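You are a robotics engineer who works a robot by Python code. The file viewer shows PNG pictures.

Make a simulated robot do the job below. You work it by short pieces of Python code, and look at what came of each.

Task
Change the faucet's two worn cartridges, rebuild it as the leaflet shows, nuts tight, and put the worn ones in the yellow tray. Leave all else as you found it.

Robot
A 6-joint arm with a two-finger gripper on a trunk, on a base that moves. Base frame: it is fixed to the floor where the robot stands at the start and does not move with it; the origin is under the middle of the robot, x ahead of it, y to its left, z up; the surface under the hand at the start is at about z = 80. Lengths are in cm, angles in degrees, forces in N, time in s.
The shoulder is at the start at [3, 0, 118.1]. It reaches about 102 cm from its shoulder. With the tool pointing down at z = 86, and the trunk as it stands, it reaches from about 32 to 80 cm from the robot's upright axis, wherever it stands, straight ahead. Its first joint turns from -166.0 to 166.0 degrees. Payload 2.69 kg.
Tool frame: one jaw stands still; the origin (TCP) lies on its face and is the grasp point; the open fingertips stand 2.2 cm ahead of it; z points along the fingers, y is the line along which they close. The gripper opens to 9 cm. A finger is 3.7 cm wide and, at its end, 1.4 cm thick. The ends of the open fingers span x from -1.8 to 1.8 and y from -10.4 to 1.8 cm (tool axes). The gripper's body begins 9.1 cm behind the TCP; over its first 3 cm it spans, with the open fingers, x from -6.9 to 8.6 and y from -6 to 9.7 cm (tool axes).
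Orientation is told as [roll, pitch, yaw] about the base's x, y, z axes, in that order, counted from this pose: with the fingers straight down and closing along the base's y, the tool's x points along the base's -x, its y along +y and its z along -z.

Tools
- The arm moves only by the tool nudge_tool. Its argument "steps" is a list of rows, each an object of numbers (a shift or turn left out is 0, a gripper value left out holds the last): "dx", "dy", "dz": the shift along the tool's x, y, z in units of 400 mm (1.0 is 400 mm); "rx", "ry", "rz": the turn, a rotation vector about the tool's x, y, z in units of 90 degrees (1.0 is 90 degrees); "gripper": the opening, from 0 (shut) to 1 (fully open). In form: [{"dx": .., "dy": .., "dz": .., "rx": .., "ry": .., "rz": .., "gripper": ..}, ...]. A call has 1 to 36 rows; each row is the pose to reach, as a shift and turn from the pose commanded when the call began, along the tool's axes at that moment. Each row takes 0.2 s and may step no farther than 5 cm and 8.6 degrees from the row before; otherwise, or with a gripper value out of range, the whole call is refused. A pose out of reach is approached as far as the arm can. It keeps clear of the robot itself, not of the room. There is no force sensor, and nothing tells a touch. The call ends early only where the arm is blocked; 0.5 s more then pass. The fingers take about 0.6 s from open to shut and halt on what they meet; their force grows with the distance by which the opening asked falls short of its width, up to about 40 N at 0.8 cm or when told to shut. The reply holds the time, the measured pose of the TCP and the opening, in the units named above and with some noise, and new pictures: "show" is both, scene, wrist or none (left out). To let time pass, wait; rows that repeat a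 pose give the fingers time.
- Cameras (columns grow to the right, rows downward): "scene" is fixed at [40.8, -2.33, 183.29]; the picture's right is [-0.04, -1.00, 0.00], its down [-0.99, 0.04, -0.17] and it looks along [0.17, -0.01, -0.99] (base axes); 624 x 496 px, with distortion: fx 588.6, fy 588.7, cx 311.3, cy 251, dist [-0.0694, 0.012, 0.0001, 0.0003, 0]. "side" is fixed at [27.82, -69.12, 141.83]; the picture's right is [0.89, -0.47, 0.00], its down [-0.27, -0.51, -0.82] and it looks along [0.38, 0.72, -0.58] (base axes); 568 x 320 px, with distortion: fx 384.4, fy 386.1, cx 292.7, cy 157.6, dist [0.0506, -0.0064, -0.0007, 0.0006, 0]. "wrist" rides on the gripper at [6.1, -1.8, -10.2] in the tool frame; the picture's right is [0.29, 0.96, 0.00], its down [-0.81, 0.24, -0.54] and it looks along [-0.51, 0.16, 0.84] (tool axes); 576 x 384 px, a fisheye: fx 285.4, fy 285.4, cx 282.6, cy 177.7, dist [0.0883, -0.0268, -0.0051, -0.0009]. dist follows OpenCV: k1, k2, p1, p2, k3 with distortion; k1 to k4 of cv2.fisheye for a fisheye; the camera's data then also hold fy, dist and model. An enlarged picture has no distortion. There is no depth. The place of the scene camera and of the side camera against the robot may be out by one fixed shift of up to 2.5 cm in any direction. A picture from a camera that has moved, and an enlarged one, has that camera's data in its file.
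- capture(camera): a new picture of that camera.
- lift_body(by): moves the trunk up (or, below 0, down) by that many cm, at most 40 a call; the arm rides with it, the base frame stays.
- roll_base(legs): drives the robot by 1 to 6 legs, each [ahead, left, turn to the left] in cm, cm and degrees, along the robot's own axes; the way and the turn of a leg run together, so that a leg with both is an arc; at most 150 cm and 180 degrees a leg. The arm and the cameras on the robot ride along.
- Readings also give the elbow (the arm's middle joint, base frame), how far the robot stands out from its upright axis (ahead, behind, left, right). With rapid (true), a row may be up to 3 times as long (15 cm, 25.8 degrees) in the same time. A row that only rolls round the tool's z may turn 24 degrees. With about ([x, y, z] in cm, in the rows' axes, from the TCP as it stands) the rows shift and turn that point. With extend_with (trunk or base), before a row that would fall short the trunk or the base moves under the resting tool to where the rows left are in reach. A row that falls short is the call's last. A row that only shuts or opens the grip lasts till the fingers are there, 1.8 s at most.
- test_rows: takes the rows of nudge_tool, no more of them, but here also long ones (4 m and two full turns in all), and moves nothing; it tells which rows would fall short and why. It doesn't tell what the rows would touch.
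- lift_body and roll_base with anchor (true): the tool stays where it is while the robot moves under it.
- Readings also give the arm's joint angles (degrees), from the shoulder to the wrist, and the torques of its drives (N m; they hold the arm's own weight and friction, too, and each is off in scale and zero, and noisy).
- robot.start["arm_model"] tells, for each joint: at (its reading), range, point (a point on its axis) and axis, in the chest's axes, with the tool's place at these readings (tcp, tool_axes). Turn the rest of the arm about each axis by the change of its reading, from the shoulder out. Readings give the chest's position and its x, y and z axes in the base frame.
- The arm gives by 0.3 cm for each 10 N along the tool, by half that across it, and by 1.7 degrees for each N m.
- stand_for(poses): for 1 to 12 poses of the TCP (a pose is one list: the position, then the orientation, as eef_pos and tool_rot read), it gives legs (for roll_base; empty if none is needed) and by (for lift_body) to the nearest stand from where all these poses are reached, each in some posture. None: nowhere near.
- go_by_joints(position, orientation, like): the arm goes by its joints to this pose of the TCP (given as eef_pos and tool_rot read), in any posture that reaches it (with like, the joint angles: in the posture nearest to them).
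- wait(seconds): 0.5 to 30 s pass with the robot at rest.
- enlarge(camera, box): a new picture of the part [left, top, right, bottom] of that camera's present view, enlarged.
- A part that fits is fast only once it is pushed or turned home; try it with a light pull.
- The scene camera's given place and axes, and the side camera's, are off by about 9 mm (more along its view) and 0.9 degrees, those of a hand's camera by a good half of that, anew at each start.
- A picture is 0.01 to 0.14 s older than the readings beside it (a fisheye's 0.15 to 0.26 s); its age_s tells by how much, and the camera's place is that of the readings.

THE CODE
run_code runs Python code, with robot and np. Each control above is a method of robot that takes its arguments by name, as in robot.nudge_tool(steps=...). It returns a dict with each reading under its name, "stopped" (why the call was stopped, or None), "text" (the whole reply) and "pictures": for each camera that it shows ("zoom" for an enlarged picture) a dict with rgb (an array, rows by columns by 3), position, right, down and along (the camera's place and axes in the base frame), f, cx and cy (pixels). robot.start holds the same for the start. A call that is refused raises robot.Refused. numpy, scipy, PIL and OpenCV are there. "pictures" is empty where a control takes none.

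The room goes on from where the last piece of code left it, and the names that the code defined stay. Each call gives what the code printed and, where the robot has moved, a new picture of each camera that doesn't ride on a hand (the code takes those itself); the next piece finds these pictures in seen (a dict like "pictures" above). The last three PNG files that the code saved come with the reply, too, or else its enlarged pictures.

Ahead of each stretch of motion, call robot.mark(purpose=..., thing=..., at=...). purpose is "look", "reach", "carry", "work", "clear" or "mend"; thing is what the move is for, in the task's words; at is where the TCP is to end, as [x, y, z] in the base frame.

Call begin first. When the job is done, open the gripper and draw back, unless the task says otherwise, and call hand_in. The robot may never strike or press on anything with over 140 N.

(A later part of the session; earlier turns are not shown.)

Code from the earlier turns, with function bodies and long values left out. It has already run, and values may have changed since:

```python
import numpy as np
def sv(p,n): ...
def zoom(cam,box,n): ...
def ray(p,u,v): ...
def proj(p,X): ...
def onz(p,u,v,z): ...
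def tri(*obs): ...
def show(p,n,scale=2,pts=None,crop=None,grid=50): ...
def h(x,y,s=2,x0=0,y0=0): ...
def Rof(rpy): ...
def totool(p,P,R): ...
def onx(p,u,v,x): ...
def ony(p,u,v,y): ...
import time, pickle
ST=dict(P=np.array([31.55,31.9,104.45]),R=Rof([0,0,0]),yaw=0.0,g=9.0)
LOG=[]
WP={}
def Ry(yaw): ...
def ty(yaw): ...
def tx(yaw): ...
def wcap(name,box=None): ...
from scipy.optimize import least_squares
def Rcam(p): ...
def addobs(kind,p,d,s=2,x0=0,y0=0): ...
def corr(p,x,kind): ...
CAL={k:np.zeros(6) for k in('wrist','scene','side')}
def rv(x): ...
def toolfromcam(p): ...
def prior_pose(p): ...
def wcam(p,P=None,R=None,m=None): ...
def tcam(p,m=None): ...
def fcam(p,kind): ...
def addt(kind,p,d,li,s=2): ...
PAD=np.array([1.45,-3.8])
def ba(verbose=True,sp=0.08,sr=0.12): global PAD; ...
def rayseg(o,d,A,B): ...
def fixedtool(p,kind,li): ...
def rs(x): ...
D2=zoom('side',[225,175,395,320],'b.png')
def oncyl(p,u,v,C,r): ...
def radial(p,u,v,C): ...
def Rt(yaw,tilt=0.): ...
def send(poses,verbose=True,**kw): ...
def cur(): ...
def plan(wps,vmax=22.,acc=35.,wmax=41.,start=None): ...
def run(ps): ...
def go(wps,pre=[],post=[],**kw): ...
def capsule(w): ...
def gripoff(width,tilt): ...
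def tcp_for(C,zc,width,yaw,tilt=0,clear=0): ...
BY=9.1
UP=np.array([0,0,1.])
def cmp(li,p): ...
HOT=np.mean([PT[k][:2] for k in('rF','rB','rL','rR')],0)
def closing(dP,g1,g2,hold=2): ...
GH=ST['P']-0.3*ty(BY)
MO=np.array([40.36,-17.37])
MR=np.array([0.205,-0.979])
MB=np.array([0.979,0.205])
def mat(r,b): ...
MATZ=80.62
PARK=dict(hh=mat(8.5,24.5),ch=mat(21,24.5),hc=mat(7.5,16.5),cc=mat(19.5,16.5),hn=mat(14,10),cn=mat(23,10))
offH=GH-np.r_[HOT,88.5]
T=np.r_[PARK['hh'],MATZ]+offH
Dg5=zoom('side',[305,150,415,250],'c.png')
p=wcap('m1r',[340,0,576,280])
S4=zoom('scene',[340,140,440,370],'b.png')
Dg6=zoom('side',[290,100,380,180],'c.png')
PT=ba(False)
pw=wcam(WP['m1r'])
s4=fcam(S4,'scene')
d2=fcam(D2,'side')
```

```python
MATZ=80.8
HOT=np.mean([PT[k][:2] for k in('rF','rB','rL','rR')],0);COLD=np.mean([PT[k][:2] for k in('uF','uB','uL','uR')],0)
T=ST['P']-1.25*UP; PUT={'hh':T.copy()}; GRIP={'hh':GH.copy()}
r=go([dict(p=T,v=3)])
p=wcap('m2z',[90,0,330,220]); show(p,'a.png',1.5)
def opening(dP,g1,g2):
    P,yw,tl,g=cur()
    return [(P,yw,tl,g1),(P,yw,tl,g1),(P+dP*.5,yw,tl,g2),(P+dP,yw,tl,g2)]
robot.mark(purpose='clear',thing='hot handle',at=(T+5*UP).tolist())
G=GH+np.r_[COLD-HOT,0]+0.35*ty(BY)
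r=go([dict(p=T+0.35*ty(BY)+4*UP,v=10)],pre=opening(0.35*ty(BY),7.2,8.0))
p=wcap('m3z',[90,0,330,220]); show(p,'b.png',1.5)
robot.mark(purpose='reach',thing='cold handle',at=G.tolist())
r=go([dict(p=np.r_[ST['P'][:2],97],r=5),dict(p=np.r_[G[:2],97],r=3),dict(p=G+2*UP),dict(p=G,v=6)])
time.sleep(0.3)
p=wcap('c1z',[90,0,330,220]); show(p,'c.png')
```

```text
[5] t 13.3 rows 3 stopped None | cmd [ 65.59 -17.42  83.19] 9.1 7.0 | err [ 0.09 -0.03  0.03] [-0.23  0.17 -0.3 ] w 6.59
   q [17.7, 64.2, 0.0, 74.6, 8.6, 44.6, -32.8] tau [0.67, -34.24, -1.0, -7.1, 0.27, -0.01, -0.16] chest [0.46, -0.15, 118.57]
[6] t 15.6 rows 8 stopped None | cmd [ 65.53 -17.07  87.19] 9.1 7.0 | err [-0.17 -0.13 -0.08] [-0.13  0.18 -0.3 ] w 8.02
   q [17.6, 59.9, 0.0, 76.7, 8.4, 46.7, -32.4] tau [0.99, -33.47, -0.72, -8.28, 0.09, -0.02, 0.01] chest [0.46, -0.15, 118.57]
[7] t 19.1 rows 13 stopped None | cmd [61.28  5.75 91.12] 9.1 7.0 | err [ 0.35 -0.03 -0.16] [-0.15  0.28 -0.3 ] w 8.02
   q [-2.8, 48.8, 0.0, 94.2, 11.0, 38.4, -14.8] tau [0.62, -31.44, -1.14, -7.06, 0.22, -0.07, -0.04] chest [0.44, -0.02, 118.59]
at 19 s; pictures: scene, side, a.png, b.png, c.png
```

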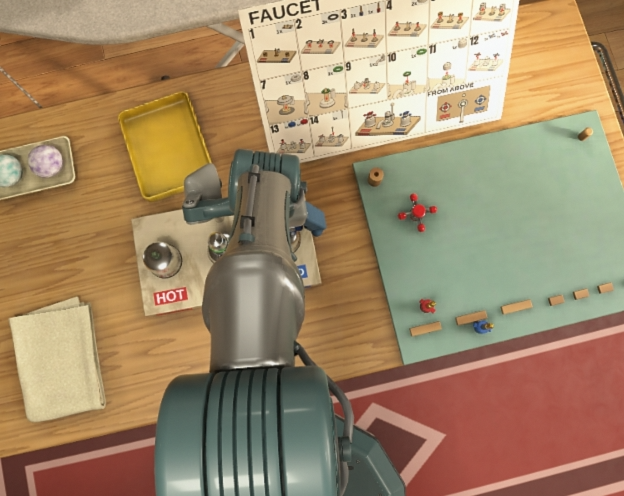

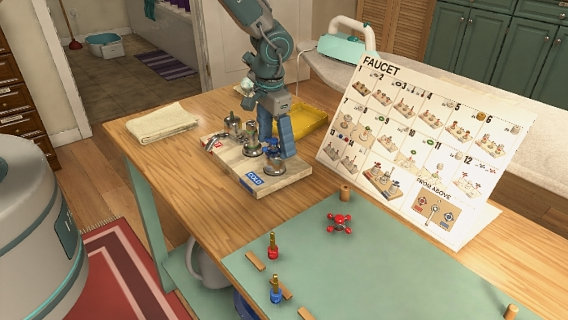

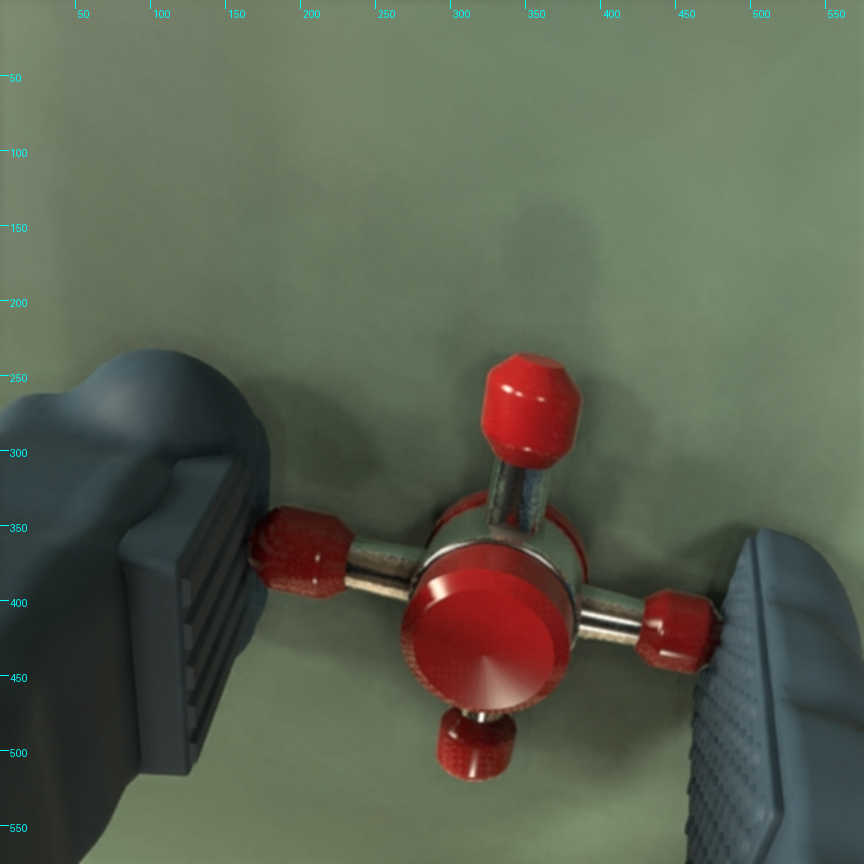

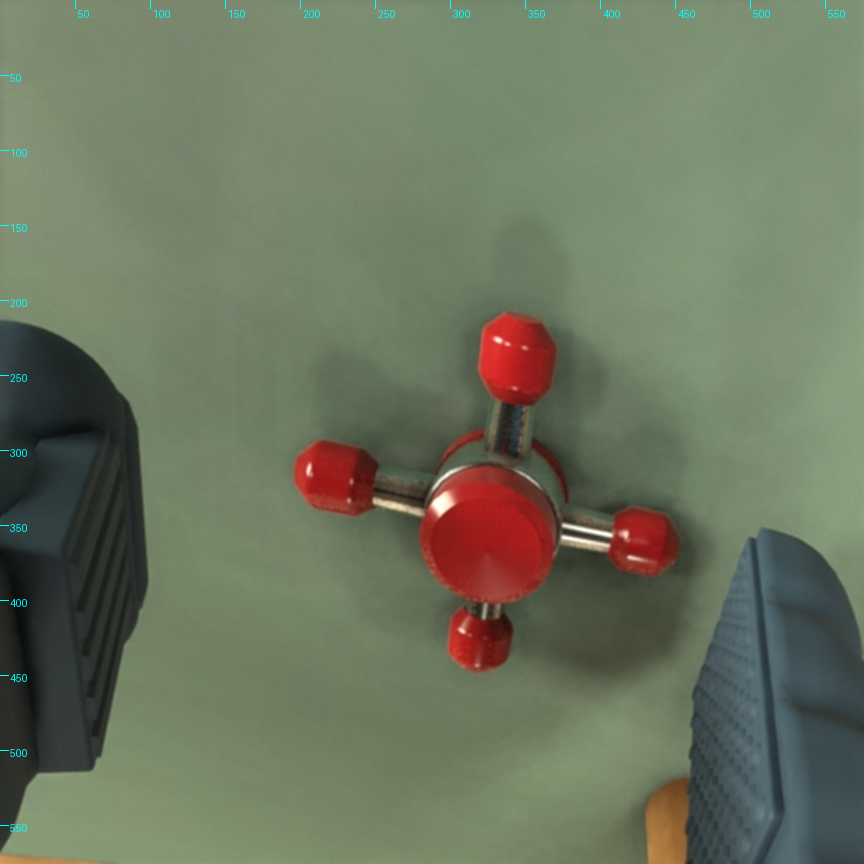

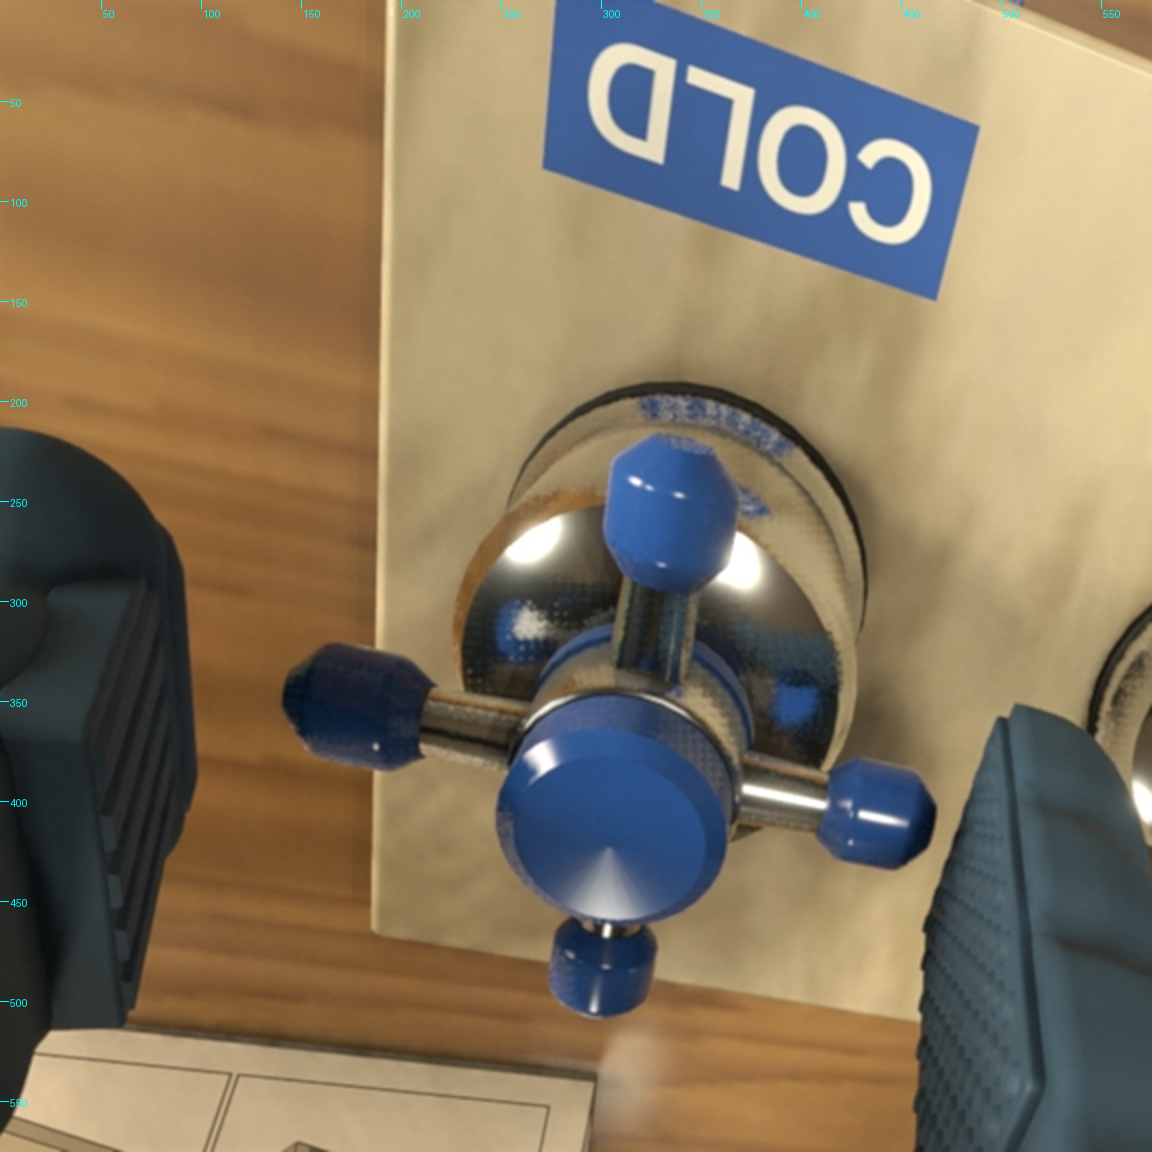

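```python
def ucam(p):
    """camera in untilted tool axes, origin TCP (tilt as commanded)"""
    tl=LOG[p['li']].get('tilt',0); return wcam(p,np.zeros(3),rv([-tl,0,0]))
def handlefit(p,d,s=2):
    q=ucam(p); M=dict(F=[2.76,0,0],B=[-2.76,0,0],L=[0,2.76,0],R=[0,-2.76,0],C=[0,0,-1.58])
    def f(x): return np.concatenate([proj(q,x[:3]+rv([0,0,x[3]])@M[k])[0]-h(*uv,s) for k,uv in d.items()])
    r=least_squares(f,[0,-3.4,1.4,0]);return r.x,np.round(r.fun,1)
print('hot pre',handlefit(WP['h2z'],dict(F=(688,544),R=(385,730),L=(887,831),C=(626,856))))
print('hot held',handlefit(WP['h3z'],dict(F=(532,410),R=(303,552),L=(680,630),C=(481,648)),1.5))
print('hot left',handlefit(WP['m3z'],dict(F=(518,358),R=(337,477),L=(644,541),C=(488,551)),1.5))
print('cold pre',handlefit(WP['c1z'],dict(F=(671,513),R=(358,706),L=(876,813),C=(608,838))))
Dg7=zoom('side',[225,35,325,180],'a.png'); show(Dg7,'a.png',2.5)
S5=zoom('scene',[170,145,330,255],'b.png'); show(S5,'b.png')
```

```text
hot pre (array([-0.03, -3.51,  1.52, -0.5 ]), array([-0.4, -0.7, -0.5,  0.3, -1.2,  0.8,  1.9, -0.2]))
hot held (array([ 0.03, -3.3 ,  1.34, -0.29]), array([-0.4,  0.4, -2.2, -0.1, -1.8, -0.1,  4. , -0.2]))
hot left (array([-0.15, -3.66,  4.74, -1.71]), array([ 0.3, -0.1, -0.1,  1.2,  0.3,  1.2, -0.4, -2.1]))
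cold pre (array([ 0.26, -3.71,  1.33, -0.34]), array([-0.5, -0.5, -0.3,  0.5, -0.4,  1.4,  1.1, -1.2]))
at 19 s; pictures: a.png, b.png
```

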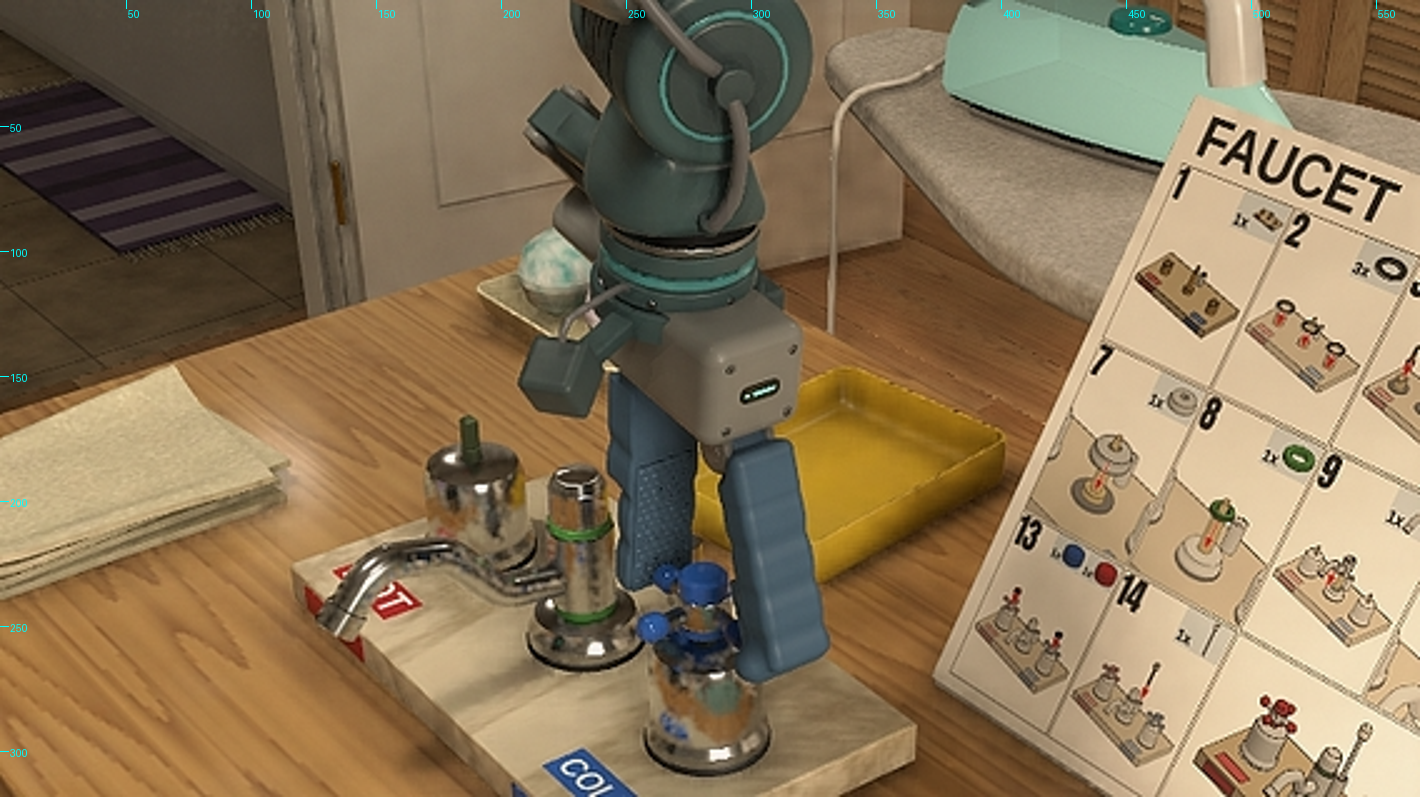

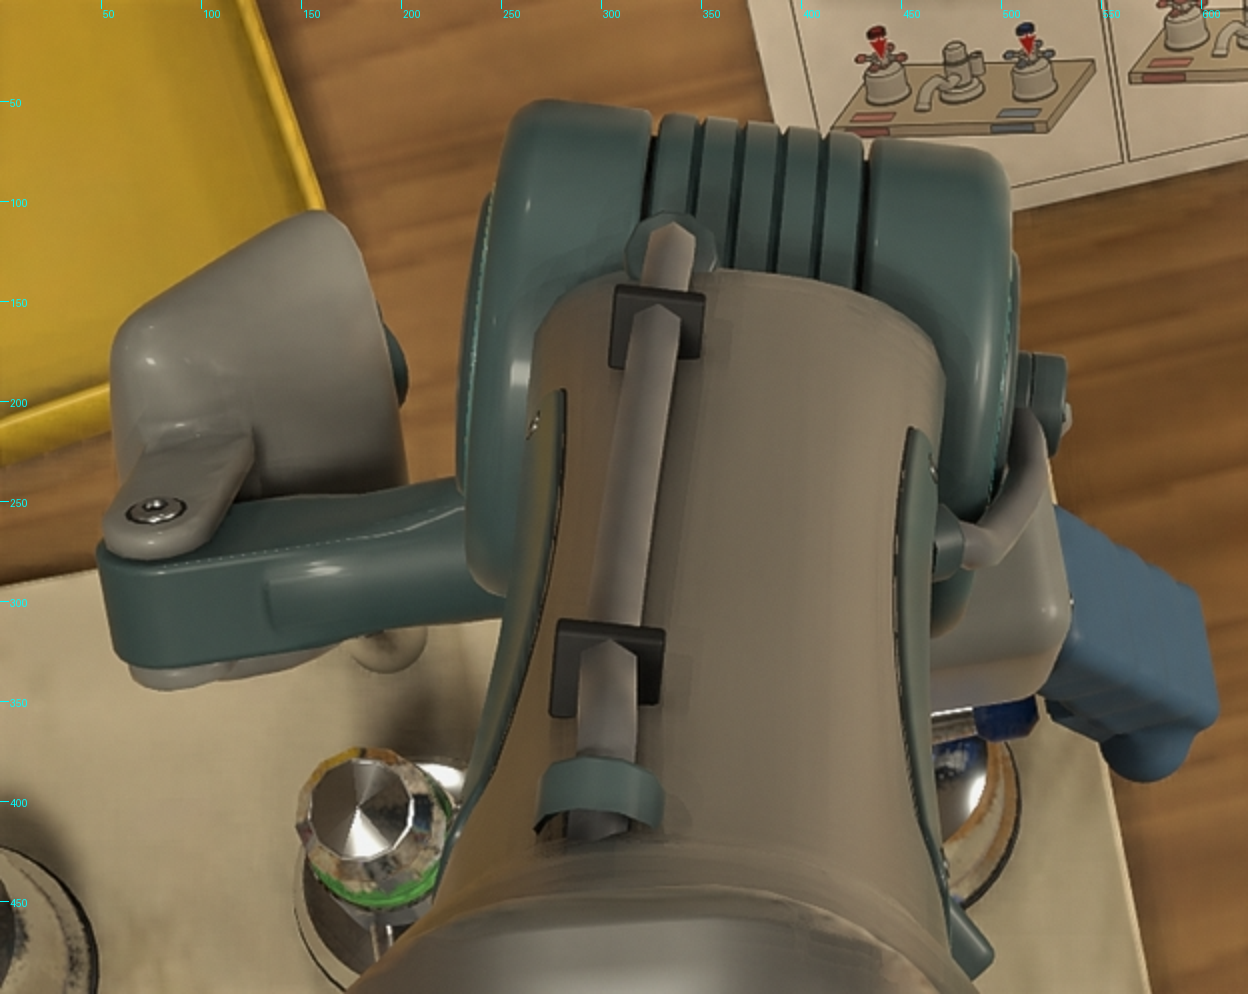

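```python
dP=0.24*tx(BY)-0.43*ty(BY)
robot.mark(purpose='work',thing='cold handle',at=(ST['P']+dP+3*UP).tolist())
r=run(closing(dP,7.0,5.7))
GRIP['ch']=ST['P'].copy()
p=wcap('c2z',[90,0,330,220]); show(p,'a.png',1.5)
if 6.4<r['width']<6.8:
    G=GRIP['ch'];T=np.r_[PARK['ch'],0]+np.r_[offH[:2],PUT['hh'][2]]; PUT['ch']=T.copy()
    robot.mark(purpose='carry',thing='cold handle',at=T.tolist())
    r=go([dict(p=G+2*UP,v=3.5),dict(p=np.r_[G[:2],97],r=2.5),dict(p=np.r_[T[:2],95],r=8),dict(p=T+1.2*UP),dict(p=T,v=3)])
    time.sleep(0.3)
    p=wcap('c3z',[90,0,330,220]); show(p,'b.png',1.5)
    D8=zoom('side',[205,95,305,185],'c.png'); show(D8,'c.png')
```

```text
[8] t 20.6 rows 5 stopped None | cmd [61.12  5.29 91.12] 9.1 7.0 | err [0.27 0.16 0.11] [-0.17 -0.23 -0.1 ] w 6.58
   q [-2.5, 48.3, 0.0, 95.1, 11.2, 37.5, -15.4] tau [2.5, -29.97, -0.93, -6.84, -0.47, -0.22, 0.06] chest [0.42, 0.03, 118.59]
[9] t 24.7 rows 19 stopped None | cmd [ 68.15 -29.65  83.19] 9.1 7.0 | err [ 0.18 -0.15  0.04] [-0.11  0.08 -0.3 ] w 6.58
   q [26.4, 74.6, 0.0, 50.6, 6.6, 58.8, -38.9] tau [0.39, -34.95, -0.87, -7.82, 0.35, -0.24, -0.09] chest [0.4, -0.12, 118.48]
at 25 s; pictures: scene, side, a.png, b.png, c.png
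```

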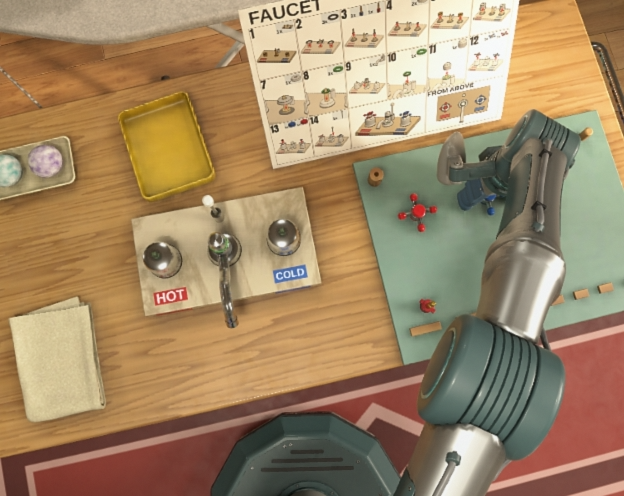

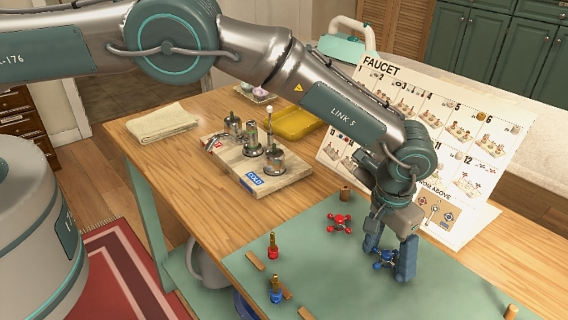

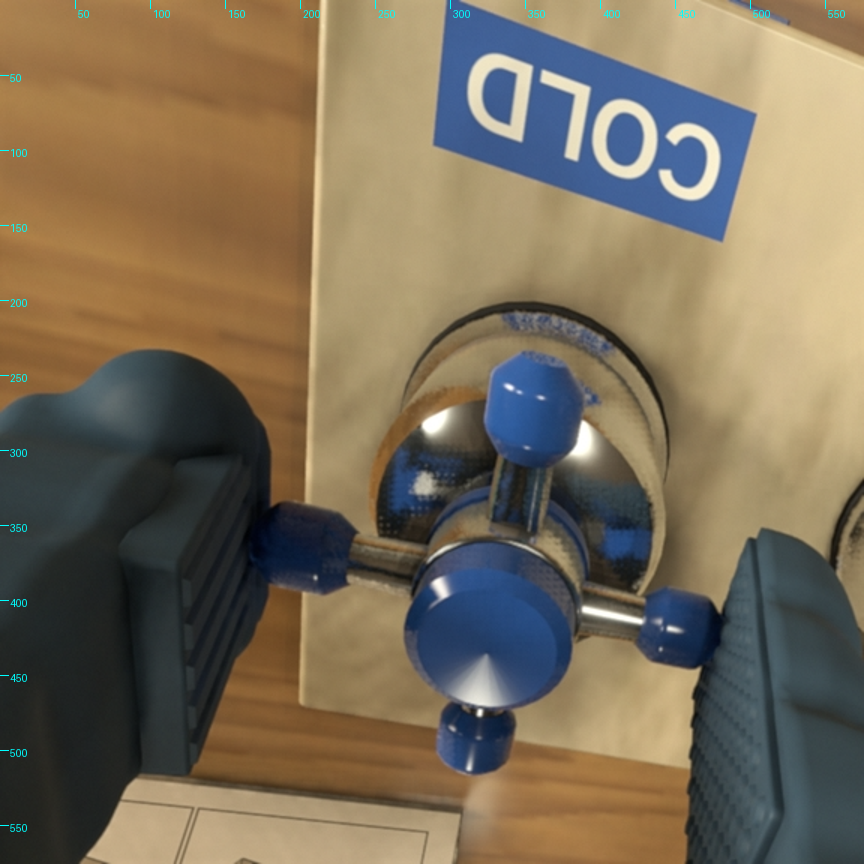

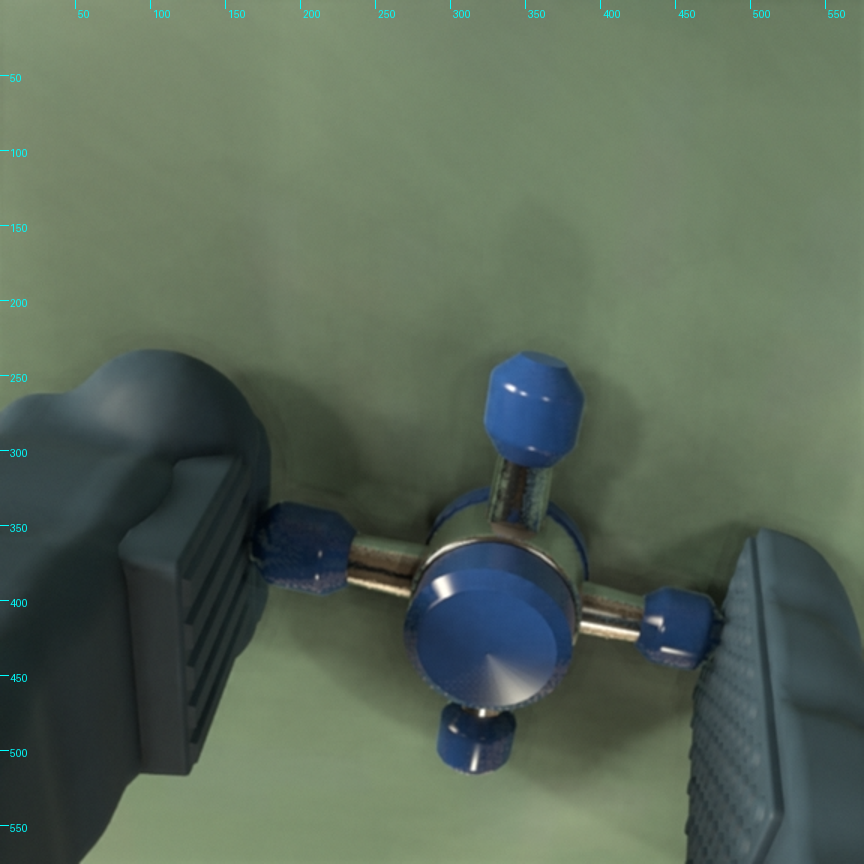

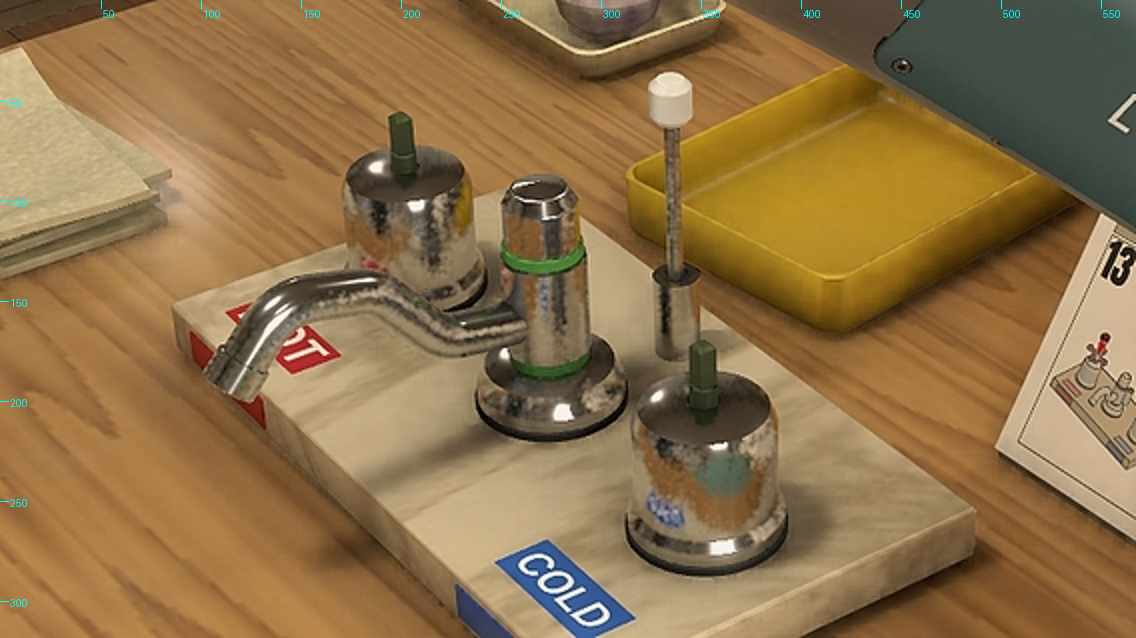

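```python
D9=zoom('side',[255,135,295,180],'a.png'); show(D9,'a.png',3)
S6=zoom('scene',[255,207,315,267],'b.png'); show(S6,'b.png')
S7=zoom('scene',[130,228,190,288],'c.png'); show(S7,'c.png')
```

```text
at 25 s; pictures: a.png, b.png, c.png
```

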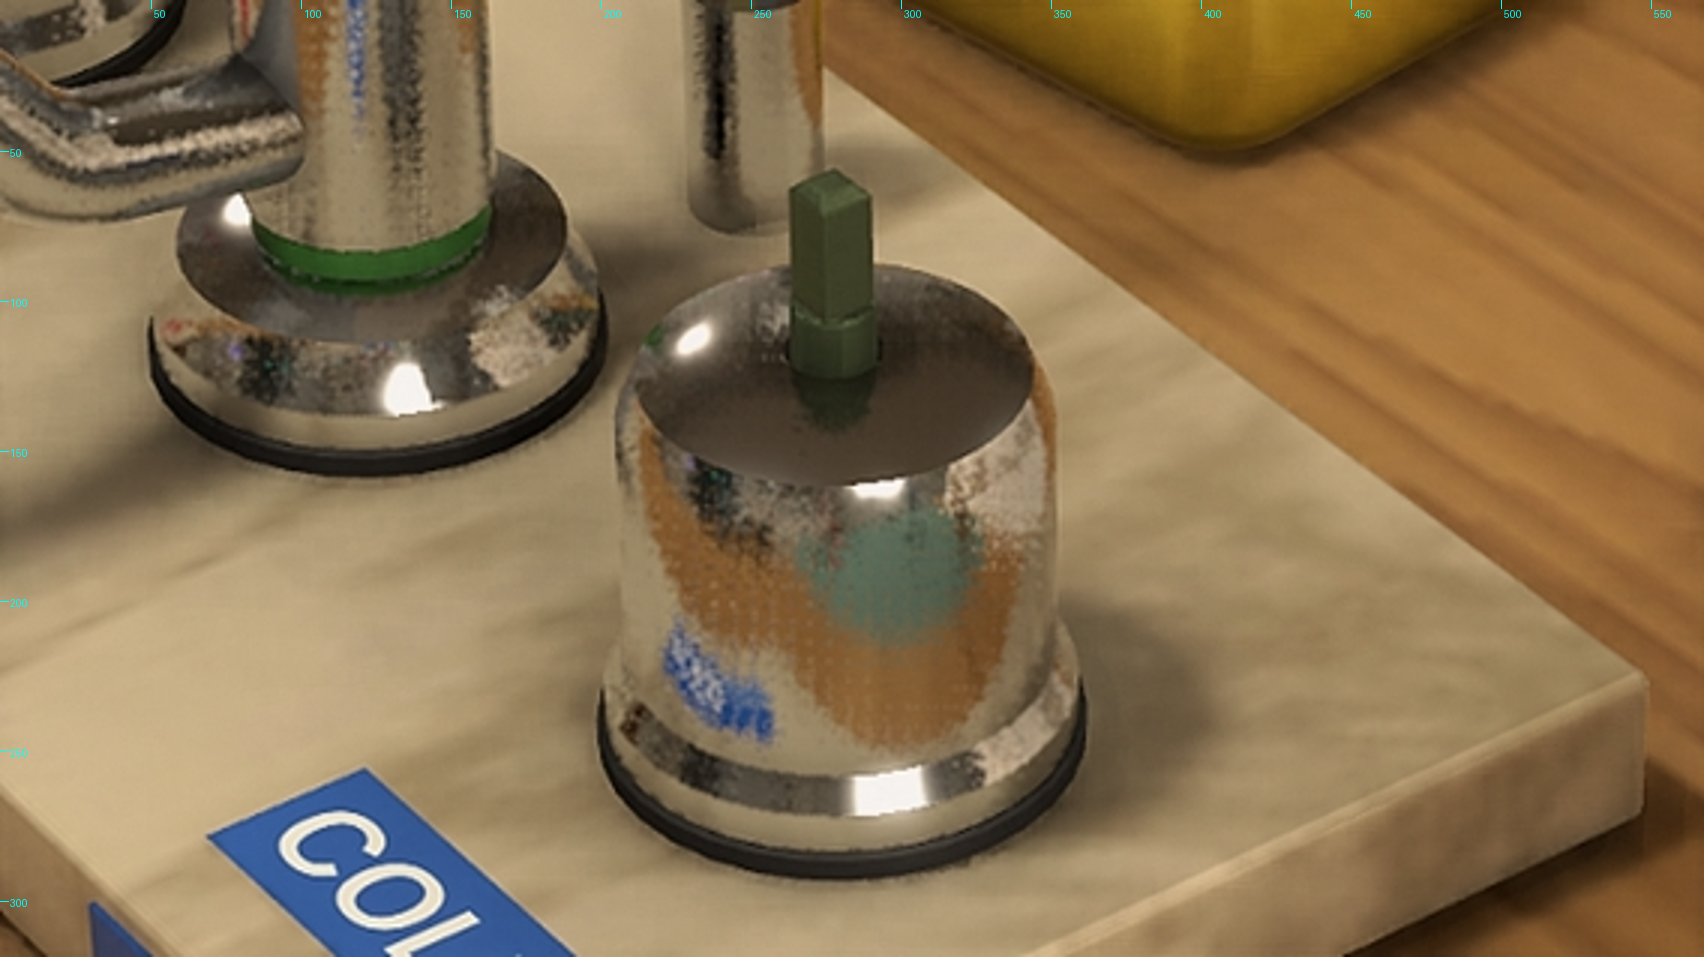

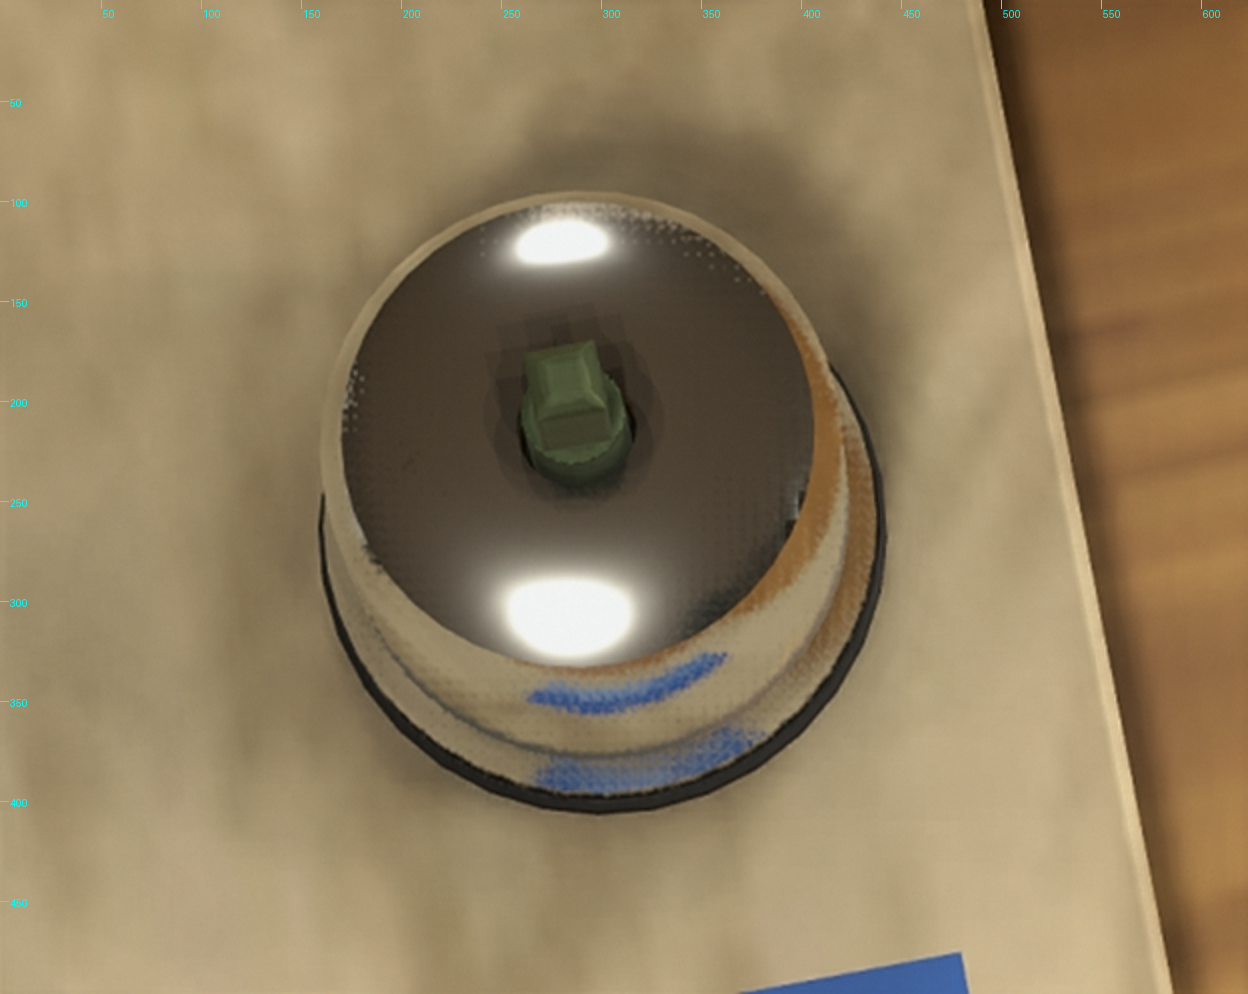

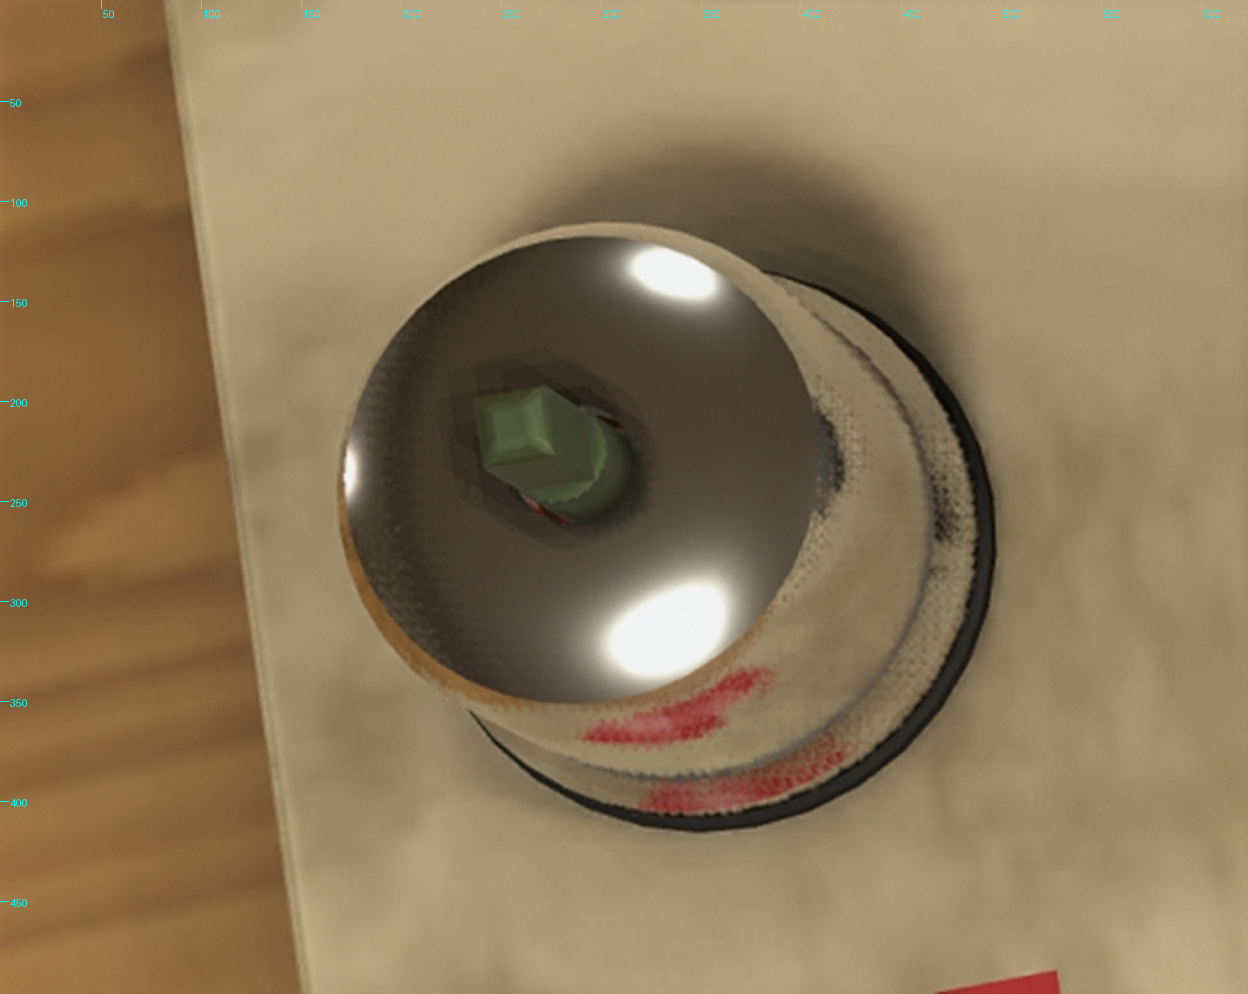

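```python
d9=fcam(D9,'side')
for n,uv in dict(L1=(615,430),R1=(1056,430),L2=(620,610),R2=(1057,610),domeL=(636,372),domeR=(1034,368),stemL=(789,340),stemR=(878,340),top=(830,187)).items(): print(n,np.round(radial(d9,*h(*uv,3),COLD),2))
for n,uv,r_ in(('dome edge',(838,486),2.27),('flange top',(842,777),2.55),('cover bottom',(844,852),2.8),('gasket bot',(845,880),2.88),('hole',(835,378),0.5),('square base',(833,322),0.5)): print(n,round(oncyl(d9,*h(*uv,3),COLD,r_)[2],2))
print(tri((d9,*h(830,187,3)),(fcam(S6,'scene'),*h(566,378))),tri((fcam(D8,'side'),*h(400,117)),(fcam(S7,'scene'),*h(512,423))))
print(gripoff(5.1,0))
T=PUT['ch']
robot.mark(purpose='clear',thing='cold handle',at=(T+5*UP).tolist())
G=tcp_for(COLD,86.3,5.1,BY,0,0.45)+[-0.2,0,0]
ps=opening(0.35*ty(BY),7.2,8.0)
ps+=plan([dict(p=T+0.35*ty(BY)+3*UP,v=10),dict(p=np.r_[T[:2]+0.35*ty(BY)[:2],95.5],r=7),dict(p=np.r_[G[:2],95.5],r=3,tilt=0,g=6.6,gf=0.3),dict(p=G+2.5*UP),dict(p=G,v=6)],start=ps[-1])
robot.mark(purpose='reach',thing='cold cover',at=G.tolist())
r=run(ps)
time.sleep(0.3)
p=wcap('cc1',[90,0,330,220]); show(p,'a.png')
D10=zoom('side',[225,55,325,190],'b.png'); show(D10,'b.png',2.5)
```

```text
L1 [ 2.54 86.93]
R1 [ 2.54 86.77]
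L2 [ 2.58 84.37]
R2 [ 2.54 84.2 ]
domeL [ 2.27 87.72]
domeR [ 2.29 87.63]
stemL [ 0.51 88.06]
stemR [ 0.51 88.03]
top [ 0.01 90.14]
dome edge 87.6
flange top 83.7
cover bottom 82.8
gasket bot 82.46
hole 87.86
square base 88.63
(array([61.81,  2.16, 90.15]), [0.0, 0.0]) (array([58.51, 22.22, 90.14]), [0.02, 0.02])
(np.float64(-2.55), np.float64(0.7788389185043698), 5.1)
[10] t 29.7 rows 21 stopped None | cmd [61.14  5.15 87.08] 9.1 0.0 | err [ 0.13  0.11 -0.25] [-0.13  0.18 -0.2 ] w 6.58
   q [-5.2, 52.4, 0.0, 94.8, -0.2, 32.7, -3.6] tau [0.59, -31.77, -0.98, -6.6, -0.11, -0.18, 0.03] chest [0.5, 0.05, 118.45]
at 30 s; pictures: scene, side, a.png, b.png
```

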